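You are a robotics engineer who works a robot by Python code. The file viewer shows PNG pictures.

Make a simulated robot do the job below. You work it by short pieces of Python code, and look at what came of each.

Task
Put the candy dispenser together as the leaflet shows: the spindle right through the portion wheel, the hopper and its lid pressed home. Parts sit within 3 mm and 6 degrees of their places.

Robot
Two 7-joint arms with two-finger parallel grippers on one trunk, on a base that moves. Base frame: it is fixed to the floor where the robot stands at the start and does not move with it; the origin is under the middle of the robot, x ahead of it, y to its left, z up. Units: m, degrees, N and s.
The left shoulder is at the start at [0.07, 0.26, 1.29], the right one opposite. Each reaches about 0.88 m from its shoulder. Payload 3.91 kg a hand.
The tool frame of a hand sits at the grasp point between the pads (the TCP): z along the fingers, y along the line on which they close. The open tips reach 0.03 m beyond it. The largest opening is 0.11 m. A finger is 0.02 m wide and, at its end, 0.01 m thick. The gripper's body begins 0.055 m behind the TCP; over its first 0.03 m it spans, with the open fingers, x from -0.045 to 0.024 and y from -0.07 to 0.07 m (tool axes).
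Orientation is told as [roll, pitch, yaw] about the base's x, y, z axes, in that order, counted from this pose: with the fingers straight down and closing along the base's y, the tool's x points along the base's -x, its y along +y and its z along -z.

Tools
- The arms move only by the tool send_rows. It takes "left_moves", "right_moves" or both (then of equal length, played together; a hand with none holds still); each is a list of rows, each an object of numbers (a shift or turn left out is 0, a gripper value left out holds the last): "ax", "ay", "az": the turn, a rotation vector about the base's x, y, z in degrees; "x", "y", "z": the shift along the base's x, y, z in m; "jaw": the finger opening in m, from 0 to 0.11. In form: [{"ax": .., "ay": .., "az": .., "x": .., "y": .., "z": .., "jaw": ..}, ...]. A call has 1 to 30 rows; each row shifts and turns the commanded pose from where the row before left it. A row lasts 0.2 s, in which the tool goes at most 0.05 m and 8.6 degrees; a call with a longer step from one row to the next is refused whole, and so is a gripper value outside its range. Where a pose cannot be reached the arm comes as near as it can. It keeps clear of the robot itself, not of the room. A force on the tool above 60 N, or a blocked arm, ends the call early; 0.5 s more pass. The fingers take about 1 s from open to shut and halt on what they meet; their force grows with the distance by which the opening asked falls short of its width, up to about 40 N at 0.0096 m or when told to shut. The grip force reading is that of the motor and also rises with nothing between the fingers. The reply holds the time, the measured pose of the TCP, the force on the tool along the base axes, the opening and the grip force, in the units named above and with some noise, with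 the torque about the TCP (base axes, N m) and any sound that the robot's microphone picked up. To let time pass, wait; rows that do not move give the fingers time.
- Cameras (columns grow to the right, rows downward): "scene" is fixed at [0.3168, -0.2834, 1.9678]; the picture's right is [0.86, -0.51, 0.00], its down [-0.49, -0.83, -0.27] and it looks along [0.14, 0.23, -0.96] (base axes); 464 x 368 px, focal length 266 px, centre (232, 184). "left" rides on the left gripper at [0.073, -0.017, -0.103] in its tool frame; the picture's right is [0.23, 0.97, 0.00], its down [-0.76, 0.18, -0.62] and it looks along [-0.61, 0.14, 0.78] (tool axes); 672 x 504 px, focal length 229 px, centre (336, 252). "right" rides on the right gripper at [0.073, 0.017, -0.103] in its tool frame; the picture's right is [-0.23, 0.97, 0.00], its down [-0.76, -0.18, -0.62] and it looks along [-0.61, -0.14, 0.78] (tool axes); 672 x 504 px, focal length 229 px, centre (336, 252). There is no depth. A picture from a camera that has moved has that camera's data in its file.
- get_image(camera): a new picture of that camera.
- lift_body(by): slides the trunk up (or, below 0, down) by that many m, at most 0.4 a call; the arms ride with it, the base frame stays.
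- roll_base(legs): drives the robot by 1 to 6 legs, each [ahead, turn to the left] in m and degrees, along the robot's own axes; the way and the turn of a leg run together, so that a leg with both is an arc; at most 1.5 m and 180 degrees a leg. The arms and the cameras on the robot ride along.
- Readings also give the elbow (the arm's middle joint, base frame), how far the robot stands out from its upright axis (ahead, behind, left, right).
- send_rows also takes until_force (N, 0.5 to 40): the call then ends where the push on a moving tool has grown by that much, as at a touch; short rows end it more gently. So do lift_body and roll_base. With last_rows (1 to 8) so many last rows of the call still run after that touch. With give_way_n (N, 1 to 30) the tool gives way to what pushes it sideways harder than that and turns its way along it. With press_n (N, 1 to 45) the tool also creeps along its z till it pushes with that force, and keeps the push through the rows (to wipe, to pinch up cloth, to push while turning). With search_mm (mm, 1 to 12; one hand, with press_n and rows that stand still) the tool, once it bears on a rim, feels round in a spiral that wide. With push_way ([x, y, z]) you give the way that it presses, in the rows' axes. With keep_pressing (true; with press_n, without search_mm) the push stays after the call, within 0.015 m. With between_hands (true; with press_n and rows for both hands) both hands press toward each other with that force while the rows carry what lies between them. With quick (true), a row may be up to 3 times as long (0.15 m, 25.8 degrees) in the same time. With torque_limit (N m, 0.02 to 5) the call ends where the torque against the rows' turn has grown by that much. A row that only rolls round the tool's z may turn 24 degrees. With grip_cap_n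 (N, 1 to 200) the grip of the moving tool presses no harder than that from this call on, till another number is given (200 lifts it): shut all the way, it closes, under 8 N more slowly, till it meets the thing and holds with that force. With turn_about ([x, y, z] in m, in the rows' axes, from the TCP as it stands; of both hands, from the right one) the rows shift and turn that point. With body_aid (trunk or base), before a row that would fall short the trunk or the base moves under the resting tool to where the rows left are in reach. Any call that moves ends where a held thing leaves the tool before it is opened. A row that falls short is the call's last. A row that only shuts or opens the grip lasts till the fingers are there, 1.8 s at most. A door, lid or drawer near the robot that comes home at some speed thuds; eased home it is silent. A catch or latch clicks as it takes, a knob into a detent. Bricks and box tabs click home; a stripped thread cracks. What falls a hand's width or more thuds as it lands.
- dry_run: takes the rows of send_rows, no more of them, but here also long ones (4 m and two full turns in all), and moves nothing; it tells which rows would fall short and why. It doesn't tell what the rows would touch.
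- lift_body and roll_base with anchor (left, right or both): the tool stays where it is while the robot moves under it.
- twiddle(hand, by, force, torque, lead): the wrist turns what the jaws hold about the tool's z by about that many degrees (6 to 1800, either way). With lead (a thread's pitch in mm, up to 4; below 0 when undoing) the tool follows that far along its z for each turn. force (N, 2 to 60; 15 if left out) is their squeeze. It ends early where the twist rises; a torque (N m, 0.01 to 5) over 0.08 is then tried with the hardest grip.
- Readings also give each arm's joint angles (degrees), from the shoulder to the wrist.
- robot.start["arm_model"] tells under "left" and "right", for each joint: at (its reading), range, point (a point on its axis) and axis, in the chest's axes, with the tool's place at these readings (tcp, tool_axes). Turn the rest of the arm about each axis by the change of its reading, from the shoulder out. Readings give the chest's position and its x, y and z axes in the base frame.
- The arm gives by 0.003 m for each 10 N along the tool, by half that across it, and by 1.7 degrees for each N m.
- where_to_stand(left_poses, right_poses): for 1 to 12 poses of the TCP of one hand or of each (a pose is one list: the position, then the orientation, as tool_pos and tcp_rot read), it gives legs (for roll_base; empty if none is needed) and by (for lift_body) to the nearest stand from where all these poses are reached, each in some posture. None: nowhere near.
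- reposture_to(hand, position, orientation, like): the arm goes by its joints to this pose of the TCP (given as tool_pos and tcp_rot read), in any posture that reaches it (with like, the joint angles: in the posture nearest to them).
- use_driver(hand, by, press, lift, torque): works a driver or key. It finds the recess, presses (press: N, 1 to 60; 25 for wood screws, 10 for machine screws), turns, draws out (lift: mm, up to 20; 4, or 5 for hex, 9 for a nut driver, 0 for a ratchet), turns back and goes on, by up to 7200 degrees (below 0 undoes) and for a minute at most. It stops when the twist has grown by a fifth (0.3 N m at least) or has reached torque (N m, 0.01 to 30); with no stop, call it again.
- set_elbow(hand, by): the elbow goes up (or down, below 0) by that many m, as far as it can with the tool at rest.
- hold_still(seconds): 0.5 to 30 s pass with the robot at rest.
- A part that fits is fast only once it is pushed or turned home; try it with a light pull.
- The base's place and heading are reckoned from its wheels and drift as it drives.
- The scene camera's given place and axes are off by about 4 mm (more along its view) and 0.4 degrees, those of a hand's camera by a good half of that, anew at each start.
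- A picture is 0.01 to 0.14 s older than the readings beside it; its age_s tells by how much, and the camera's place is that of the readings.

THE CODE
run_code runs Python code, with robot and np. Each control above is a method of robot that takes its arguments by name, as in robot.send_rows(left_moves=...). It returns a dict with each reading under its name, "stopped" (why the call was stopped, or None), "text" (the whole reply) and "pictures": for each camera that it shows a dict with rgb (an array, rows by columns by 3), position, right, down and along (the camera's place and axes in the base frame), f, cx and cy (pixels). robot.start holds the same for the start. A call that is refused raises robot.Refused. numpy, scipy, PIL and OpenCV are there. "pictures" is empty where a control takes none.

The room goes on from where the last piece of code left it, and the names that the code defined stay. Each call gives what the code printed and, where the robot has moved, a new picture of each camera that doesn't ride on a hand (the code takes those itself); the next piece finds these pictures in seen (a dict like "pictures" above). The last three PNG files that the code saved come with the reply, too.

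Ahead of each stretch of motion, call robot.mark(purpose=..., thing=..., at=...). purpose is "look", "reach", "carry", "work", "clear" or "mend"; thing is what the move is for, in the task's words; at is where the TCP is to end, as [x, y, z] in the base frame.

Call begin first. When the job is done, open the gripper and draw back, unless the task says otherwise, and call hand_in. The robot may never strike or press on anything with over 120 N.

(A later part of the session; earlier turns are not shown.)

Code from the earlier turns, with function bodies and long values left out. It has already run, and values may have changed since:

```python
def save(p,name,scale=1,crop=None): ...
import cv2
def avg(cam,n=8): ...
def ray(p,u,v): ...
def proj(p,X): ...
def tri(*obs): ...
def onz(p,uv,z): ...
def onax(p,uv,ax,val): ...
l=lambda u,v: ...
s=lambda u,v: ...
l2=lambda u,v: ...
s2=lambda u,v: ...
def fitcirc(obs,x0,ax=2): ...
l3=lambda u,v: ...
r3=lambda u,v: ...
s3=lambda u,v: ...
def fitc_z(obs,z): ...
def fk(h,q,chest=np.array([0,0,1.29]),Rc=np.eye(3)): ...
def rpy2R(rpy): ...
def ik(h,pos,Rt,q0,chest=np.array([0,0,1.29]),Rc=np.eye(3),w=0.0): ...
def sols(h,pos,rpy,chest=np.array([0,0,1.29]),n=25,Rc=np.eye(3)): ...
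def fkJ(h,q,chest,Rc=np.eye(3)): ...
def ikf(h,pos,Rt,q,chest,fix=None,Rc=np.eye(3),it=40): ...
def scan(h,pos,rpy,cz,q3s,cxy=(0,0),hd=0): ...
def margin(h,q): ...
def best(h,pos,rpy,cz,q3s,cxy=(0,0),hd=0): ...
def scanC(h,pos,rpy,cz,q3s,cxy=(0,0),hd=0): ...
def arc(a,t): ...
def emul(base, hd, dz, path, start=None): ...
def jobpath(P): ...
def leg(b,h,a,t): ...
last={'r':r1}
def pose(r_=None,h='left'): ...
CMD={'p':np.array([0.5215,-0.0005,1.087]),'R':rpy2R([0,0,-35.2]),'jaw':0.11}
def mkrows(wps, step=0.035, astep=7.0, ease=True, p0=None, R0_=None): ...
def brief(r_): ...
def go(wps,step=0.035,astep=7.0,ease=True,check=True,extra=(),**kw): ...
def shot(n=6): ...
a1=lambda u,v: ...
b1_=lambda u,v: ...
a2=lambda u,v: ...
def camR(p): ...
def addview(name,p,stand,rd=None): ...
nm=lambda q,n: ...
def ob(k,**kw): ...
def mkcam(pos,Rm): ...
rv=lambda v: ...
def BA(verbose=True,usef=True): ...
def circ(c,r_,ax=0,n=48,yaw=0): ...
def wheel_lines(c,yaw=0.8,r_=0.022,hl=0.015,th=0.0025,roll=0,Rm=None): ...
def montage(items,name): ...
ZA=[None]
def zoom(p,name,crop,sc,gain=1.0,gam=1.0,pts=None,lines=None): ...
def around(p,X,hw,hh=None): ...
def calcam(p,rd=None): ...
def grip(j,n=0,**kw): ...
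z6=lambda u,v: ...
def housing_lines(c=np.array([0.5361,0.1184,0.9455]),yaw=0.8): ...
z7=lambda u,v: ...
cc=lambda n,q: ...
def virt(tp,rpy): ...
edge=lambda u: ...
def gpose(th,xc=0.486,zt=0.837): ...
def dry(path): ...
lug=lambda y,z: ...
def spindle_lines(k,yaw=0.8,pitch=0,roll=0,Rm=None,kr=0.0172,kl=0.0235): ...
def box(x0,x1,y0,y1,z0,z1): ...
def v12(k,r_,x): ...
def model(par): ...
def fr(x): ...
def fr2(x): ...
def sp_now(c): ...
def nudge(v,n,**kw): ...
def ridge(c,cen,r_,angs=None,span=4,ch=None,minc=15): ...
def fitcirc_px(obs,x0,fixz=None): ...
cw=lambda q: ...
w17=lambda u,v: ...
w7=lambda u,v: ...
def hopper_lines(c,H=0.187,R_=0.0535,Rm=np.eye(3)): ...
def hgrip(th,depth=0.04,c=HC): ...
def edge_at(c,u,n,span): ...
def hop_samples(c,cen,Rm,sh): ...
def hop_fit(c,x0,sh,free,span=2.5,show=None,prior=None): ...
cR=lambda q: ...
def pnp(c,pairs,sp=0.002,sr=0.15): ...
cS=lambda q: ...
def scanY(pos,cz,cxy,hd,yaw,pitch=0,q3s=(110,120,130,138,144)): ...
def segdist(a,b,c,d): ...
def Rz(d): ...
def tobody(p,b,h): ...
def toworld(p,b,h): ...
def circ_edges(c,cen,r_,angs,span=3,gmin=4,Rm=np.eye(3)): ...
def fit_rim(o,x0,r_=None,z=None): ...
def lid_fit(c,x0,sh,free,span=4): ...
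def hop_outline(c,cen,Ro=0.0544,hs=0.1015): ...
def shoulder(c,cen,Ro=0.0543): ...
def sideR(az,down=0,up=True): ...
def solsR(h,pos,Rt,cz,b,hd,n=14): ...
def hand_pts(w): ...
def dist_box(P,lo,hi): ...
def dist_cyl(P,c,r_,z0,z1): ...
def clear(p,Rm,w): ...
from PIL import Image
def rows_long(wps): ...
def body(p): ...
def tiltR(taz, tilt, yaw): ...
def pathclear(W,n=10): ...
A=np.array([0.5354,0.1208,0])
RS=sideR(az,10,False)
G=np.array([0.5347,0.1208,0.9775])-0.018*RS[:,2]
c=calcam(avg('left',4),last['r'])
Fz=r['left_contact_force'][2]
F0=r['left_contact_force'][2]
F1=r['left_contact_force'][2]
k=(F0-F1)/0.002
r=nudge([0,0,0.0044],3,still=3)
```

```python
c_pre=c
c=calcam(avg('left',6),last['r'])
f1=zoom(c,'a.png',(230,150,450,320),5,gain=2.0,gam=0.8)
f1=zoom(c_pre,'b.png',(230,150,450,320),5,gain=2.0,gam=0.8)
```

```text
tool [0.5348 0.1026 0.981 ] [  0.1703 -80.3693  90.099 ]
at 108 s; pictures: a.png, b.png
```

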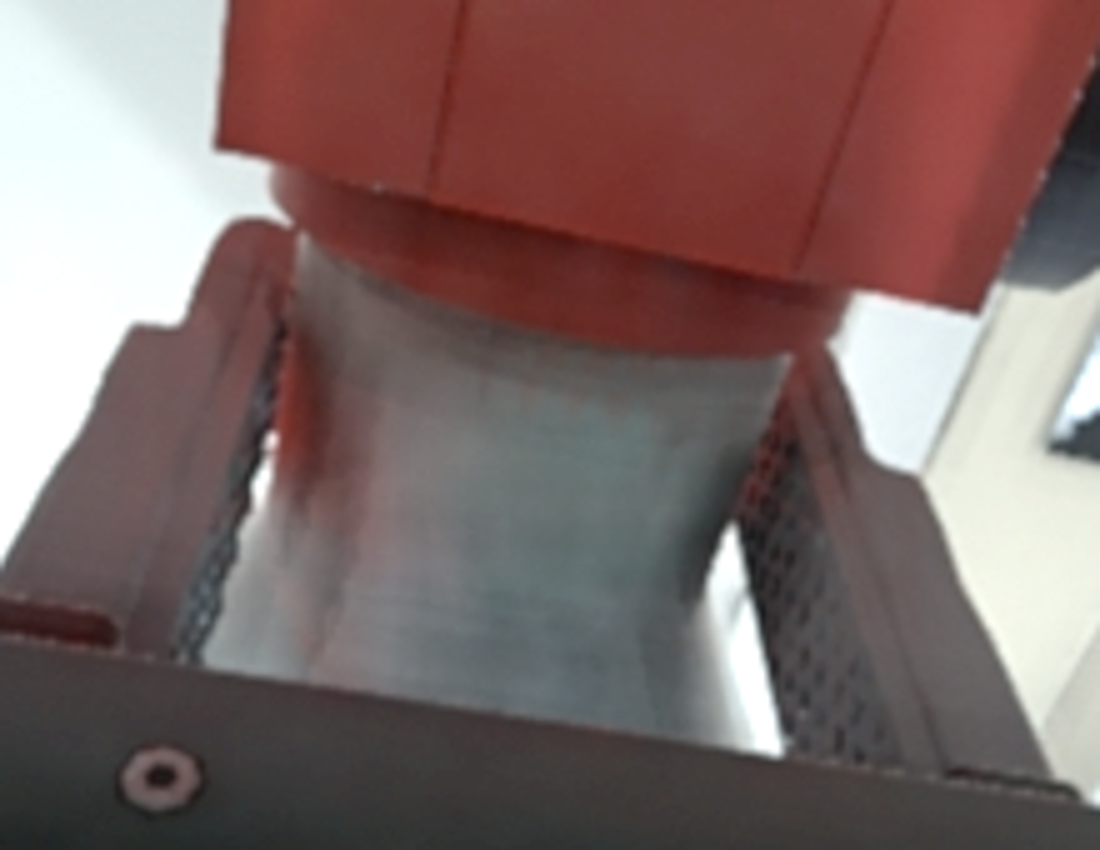

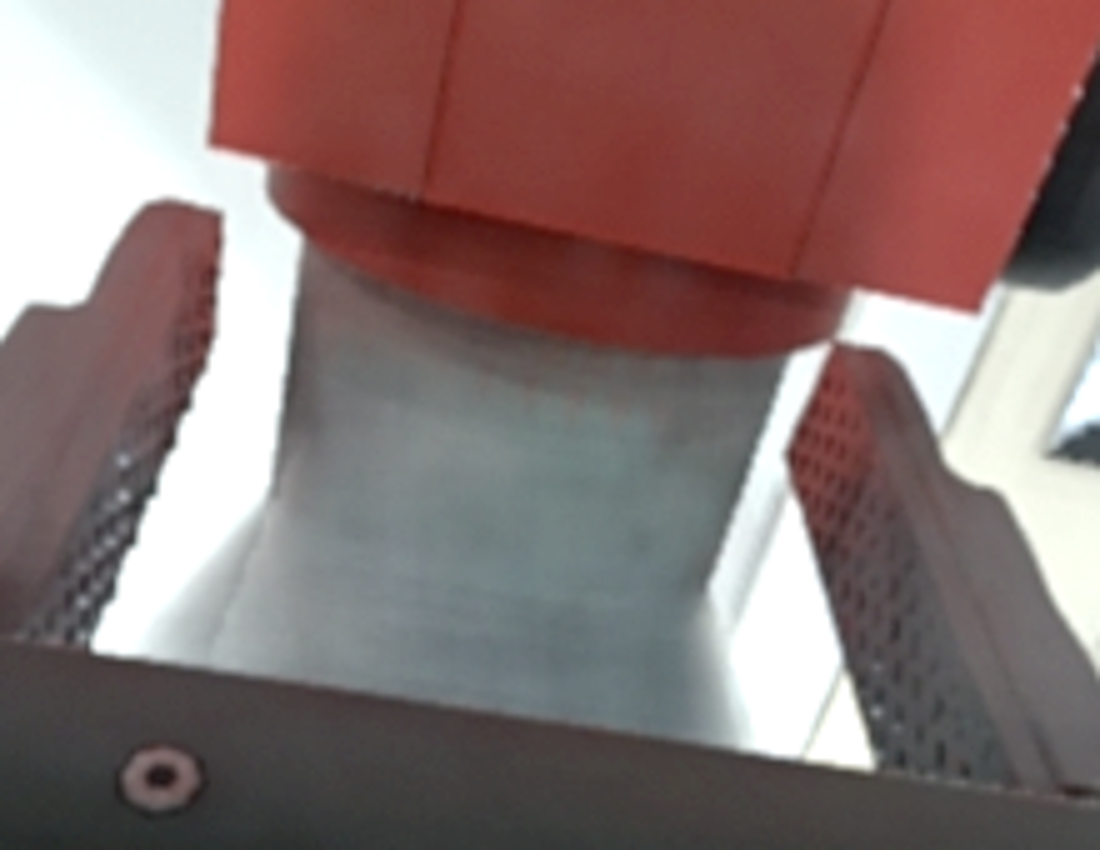

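```python
r=nudge([0,0,0.0018],2,still=4)
c2=calcam(avg('left',6),last['r'])
def shift(ca,cb,box):
    x0,y0,x1,y1=box
    a=cv2.cvtColor(ca['rgb'],cv2.COLOR_RGB2GRAY).astype(np.float32)[y0:y1,x0:x1];b=cv2.cvtColor(cb['rgb'],cv2.COLOR_RGB2GRAY).astype(np.float32)[y0:y1,x0:x1]
    w=np.eye(2,3,dtype=np.float32);_,w=cv2.findTransformECC(a,b,w,cv2.MOTION_TRANSLATION,(3,100,1e-6),None,3);return w[:,2]
print('housing shift px',shift(c,c2,(255,30,480,175)))
```

```text
stopped: None | t 109.7 pos [0.5346, 0.1032, 0.9803] rot [0.6, -80.1, 89.5] F [1.5, -0.2, -6.4] T [-0.23, -0.04, -0.3] w 0.0581 gf 26.6
   q [65.8, -13.0, 113.5, 62.0, 35.5, 70.9, -18.5] elbow [0.3233, -0.1056, 1.226] chest [-0.105, 0.0367, 1.391]
   >> left joints allow a turn about the tool's z of: [190.0, -250.0]
tool [0.5349 0.1022 0.9805] [  0.4161 -80.0634  89.7467]
housing shift px [-0.1128 -0.4059]
at 110 s; pictures: scene
```

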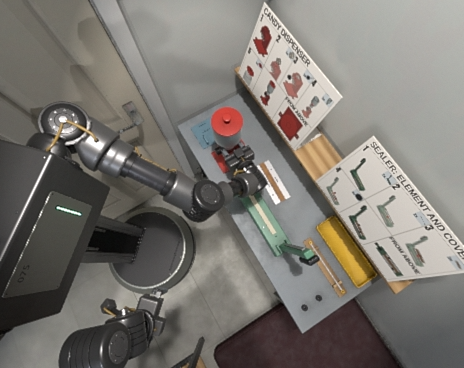

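```python
CMD.update(p=np.array([0.5347,0.1031,0.9822]),R=RS.copy(),jaw=0.058)
for Pe,Re in [((0.545,-0.04,1.12),tiltR(100,45,88)),((0.545,-0.03,1.12),tiltR(105,45,85)),((0.55,-0.03,1.12),tiltR(110,40,85))]:
    save=dict(CMD);CMD.update(p=np.array([0.5347,0.1031,0.9807]),jaw=0.085)
    W=[(G-0.072*RS[:,2],RS,None),(np.array(Pe),Re,None)]
    pcx=pathclear(W);rows,end=mkrows(W,0.03,7)
    CMD.update(save)
    rows=[dict(z=-0.0015),dict(jaw=0.085)]+rows
    t=robot.dry_run(left_moves=rows)['text'];print(pcx.round(3),clear(np.array(Pe),Re,0.085).round(3),len(rows),t)
    if 'every row' in t and pcx[1].min()>0.018: break
else: rows=None
if rows:
    robot.mark(purpose='clear',thing='hopper',at=list(Pe))
    r=robot.send_rows(left_moves=rows);last['r']=r;brief(r)
    CMD['p'],CMD['R']=pose(r);CMD['jaw']=0.085
    c=calcam(avg('left',8),last['r'])
    Image.fromarray(np.rot90(c['rgb'],2)).resize((1344,1008),Image.LANCZOS).save('l.png')
```

```text
[[0.015 0.118 0.011 0.03  0.048]
 [0.023 0.119 0.045 0.052 0.028]] [0.082 0.127 0.168 0.212 0.109] 11 every row is in reach
stopped: None | t 112.8 pos [0.5446, -0.0399, 1.1211] rot [12.3, -43.6, 82.8] F [-0.4, 0.2, 0.1] T [0.03, 0.02, -0.01] w 0.0848 gf 0.0
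   q [99.0, -13.9, 127.1, 71.9, 50.9, 63.3, -23.1] elbow [0.3397, -0.1359, 1.4307] chest [-0.1063, 0.0377, 1.3912]
   >> left joints allow a turn about the tool's z of: [170.0, -220.0]
tool [ 0.5444 -0.041   1.1209] [ 12.2468 -43.6128  82.8874]
at 113 s; pictures: scene, l.png
```

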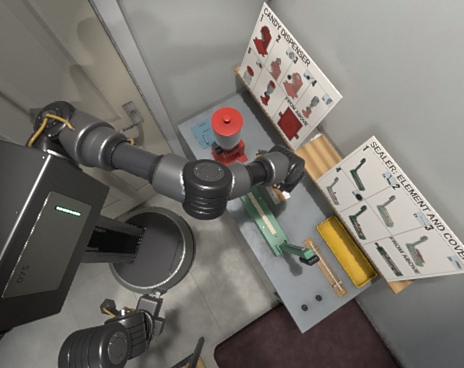

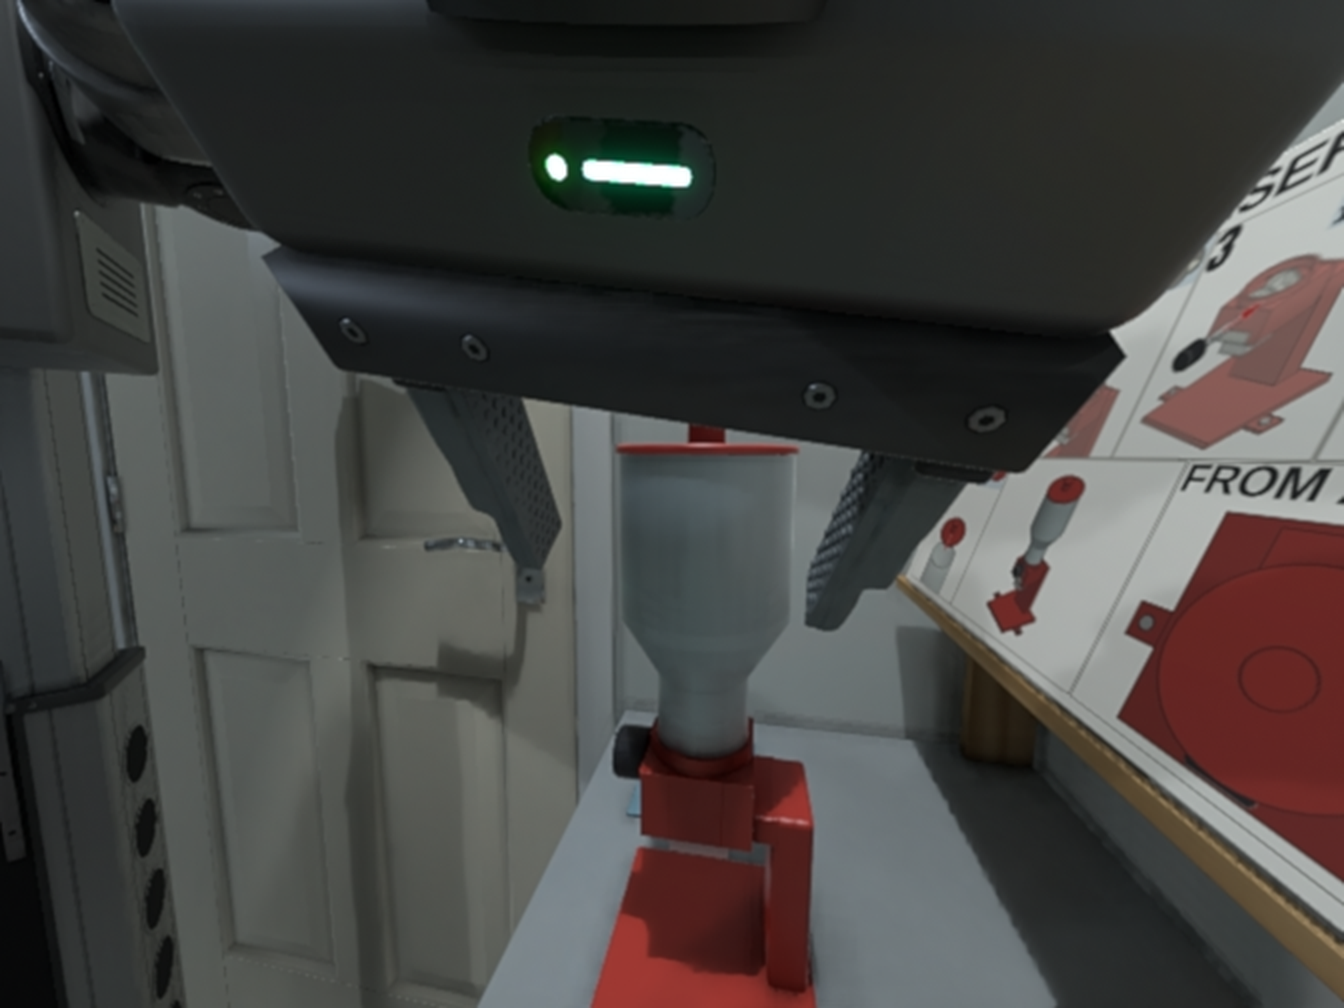

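```python
c=calcam(avg('left',12),last['r'])
ln=[circ(np.array([x,0.1208,0.934]),0.017,0) for x in (0.478,0.502)]+[circ(A+[0,0,1.14],0.056,2),circ(A+[0,0,0.956],0.034,2)]
zoom(c,'a.png',(255,60,385,300),5,gain=2.0,gam=0.8,lines=ln);a=ZA[0][::-1,::-1]
zoom(c,'a.png',(255,60,385,300),5,gain=2.0,gam=0.8);b=ZA[0][::-1,::-1]
Image.fromarray(np.hstack([a,b])).save('a.png')
s=avg('scene',8)
try: s0=robot.start['pictures']['scene']['rgb']
except Exception as e: print(e);s0=s['rgb']
Image.fromarray(np.hstack([s0,s['rgb']])).resize((1856,736),Image.LANCZOS).save('s.png')
```

```text
tool [ 0.5444 -0.041   1.1209] [ 12.2468 -43.6128  82.8874]
at 113 s; pictures: a.png, s.png
```

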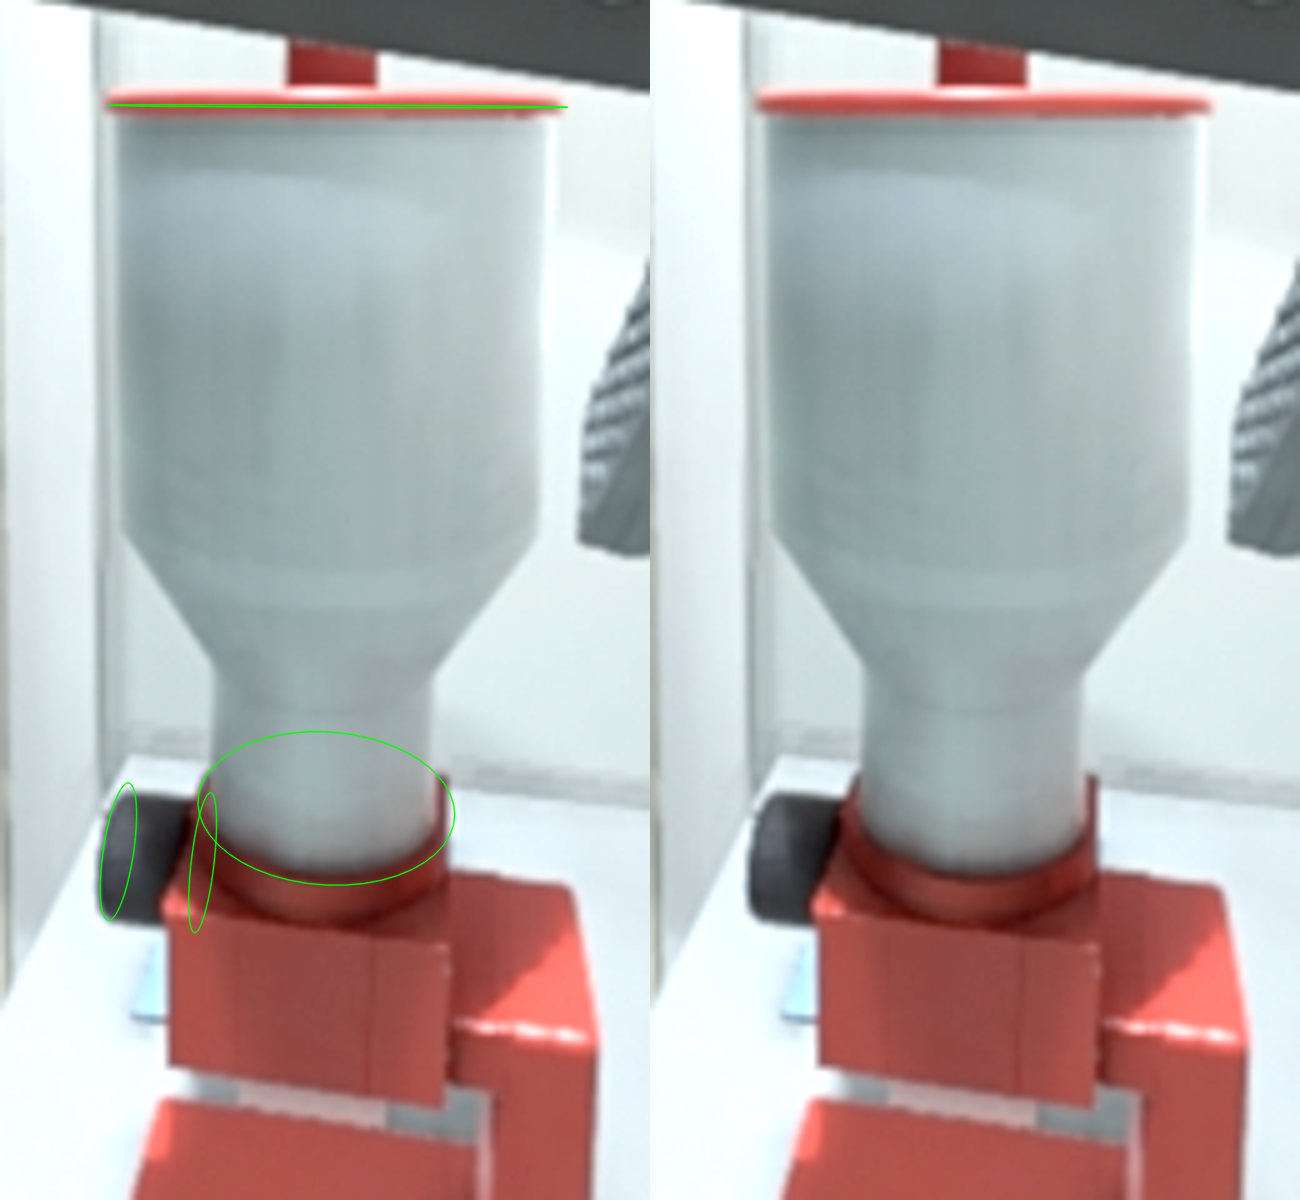

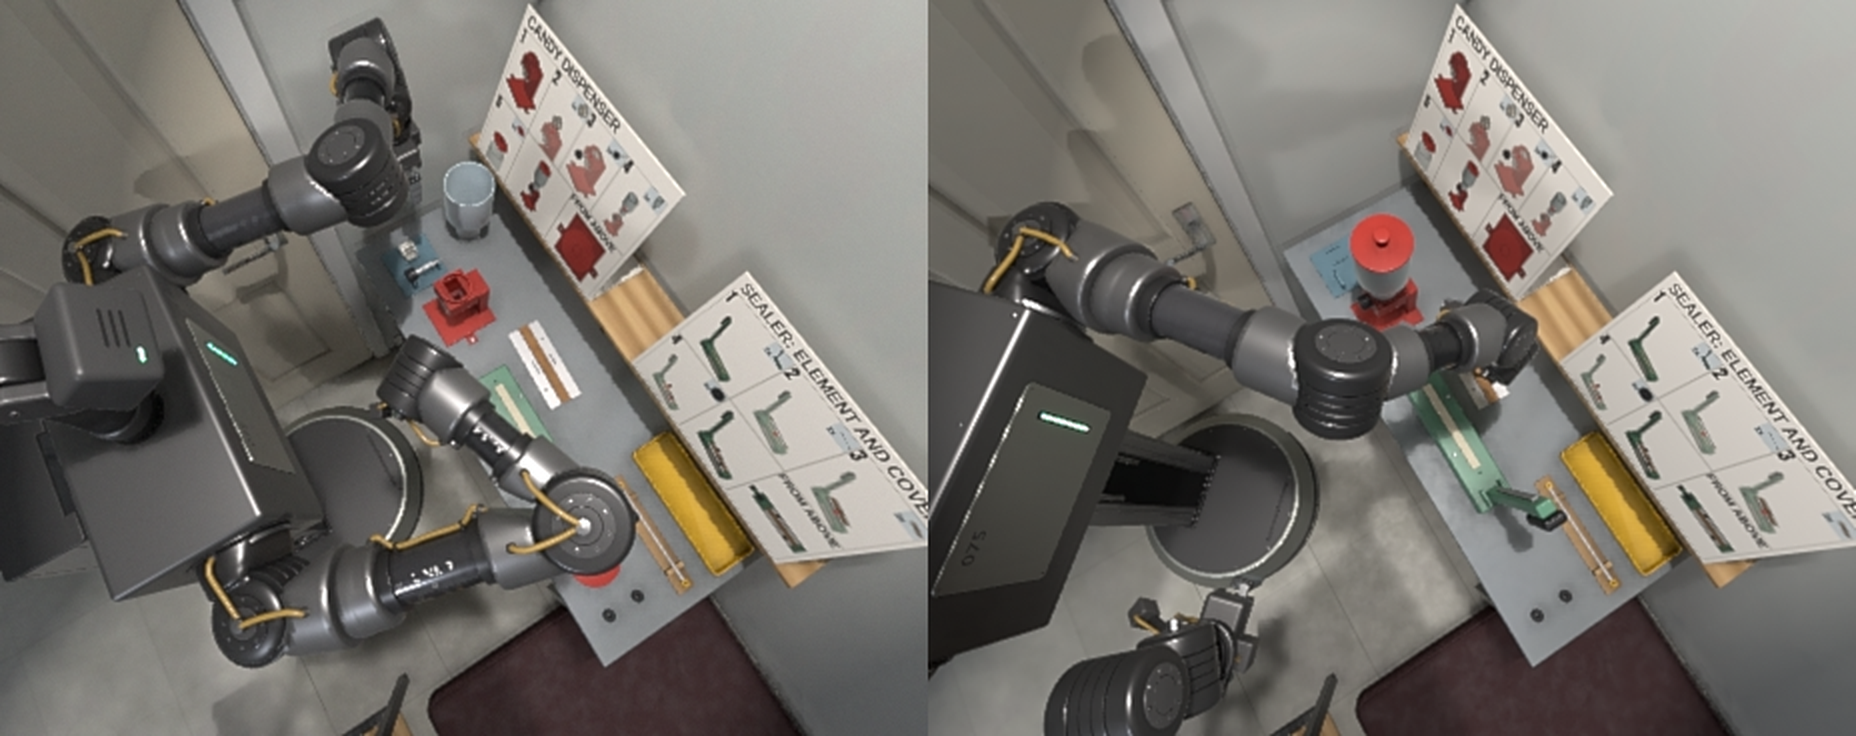

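Request:
hand_in()

```text
Handed in.
```

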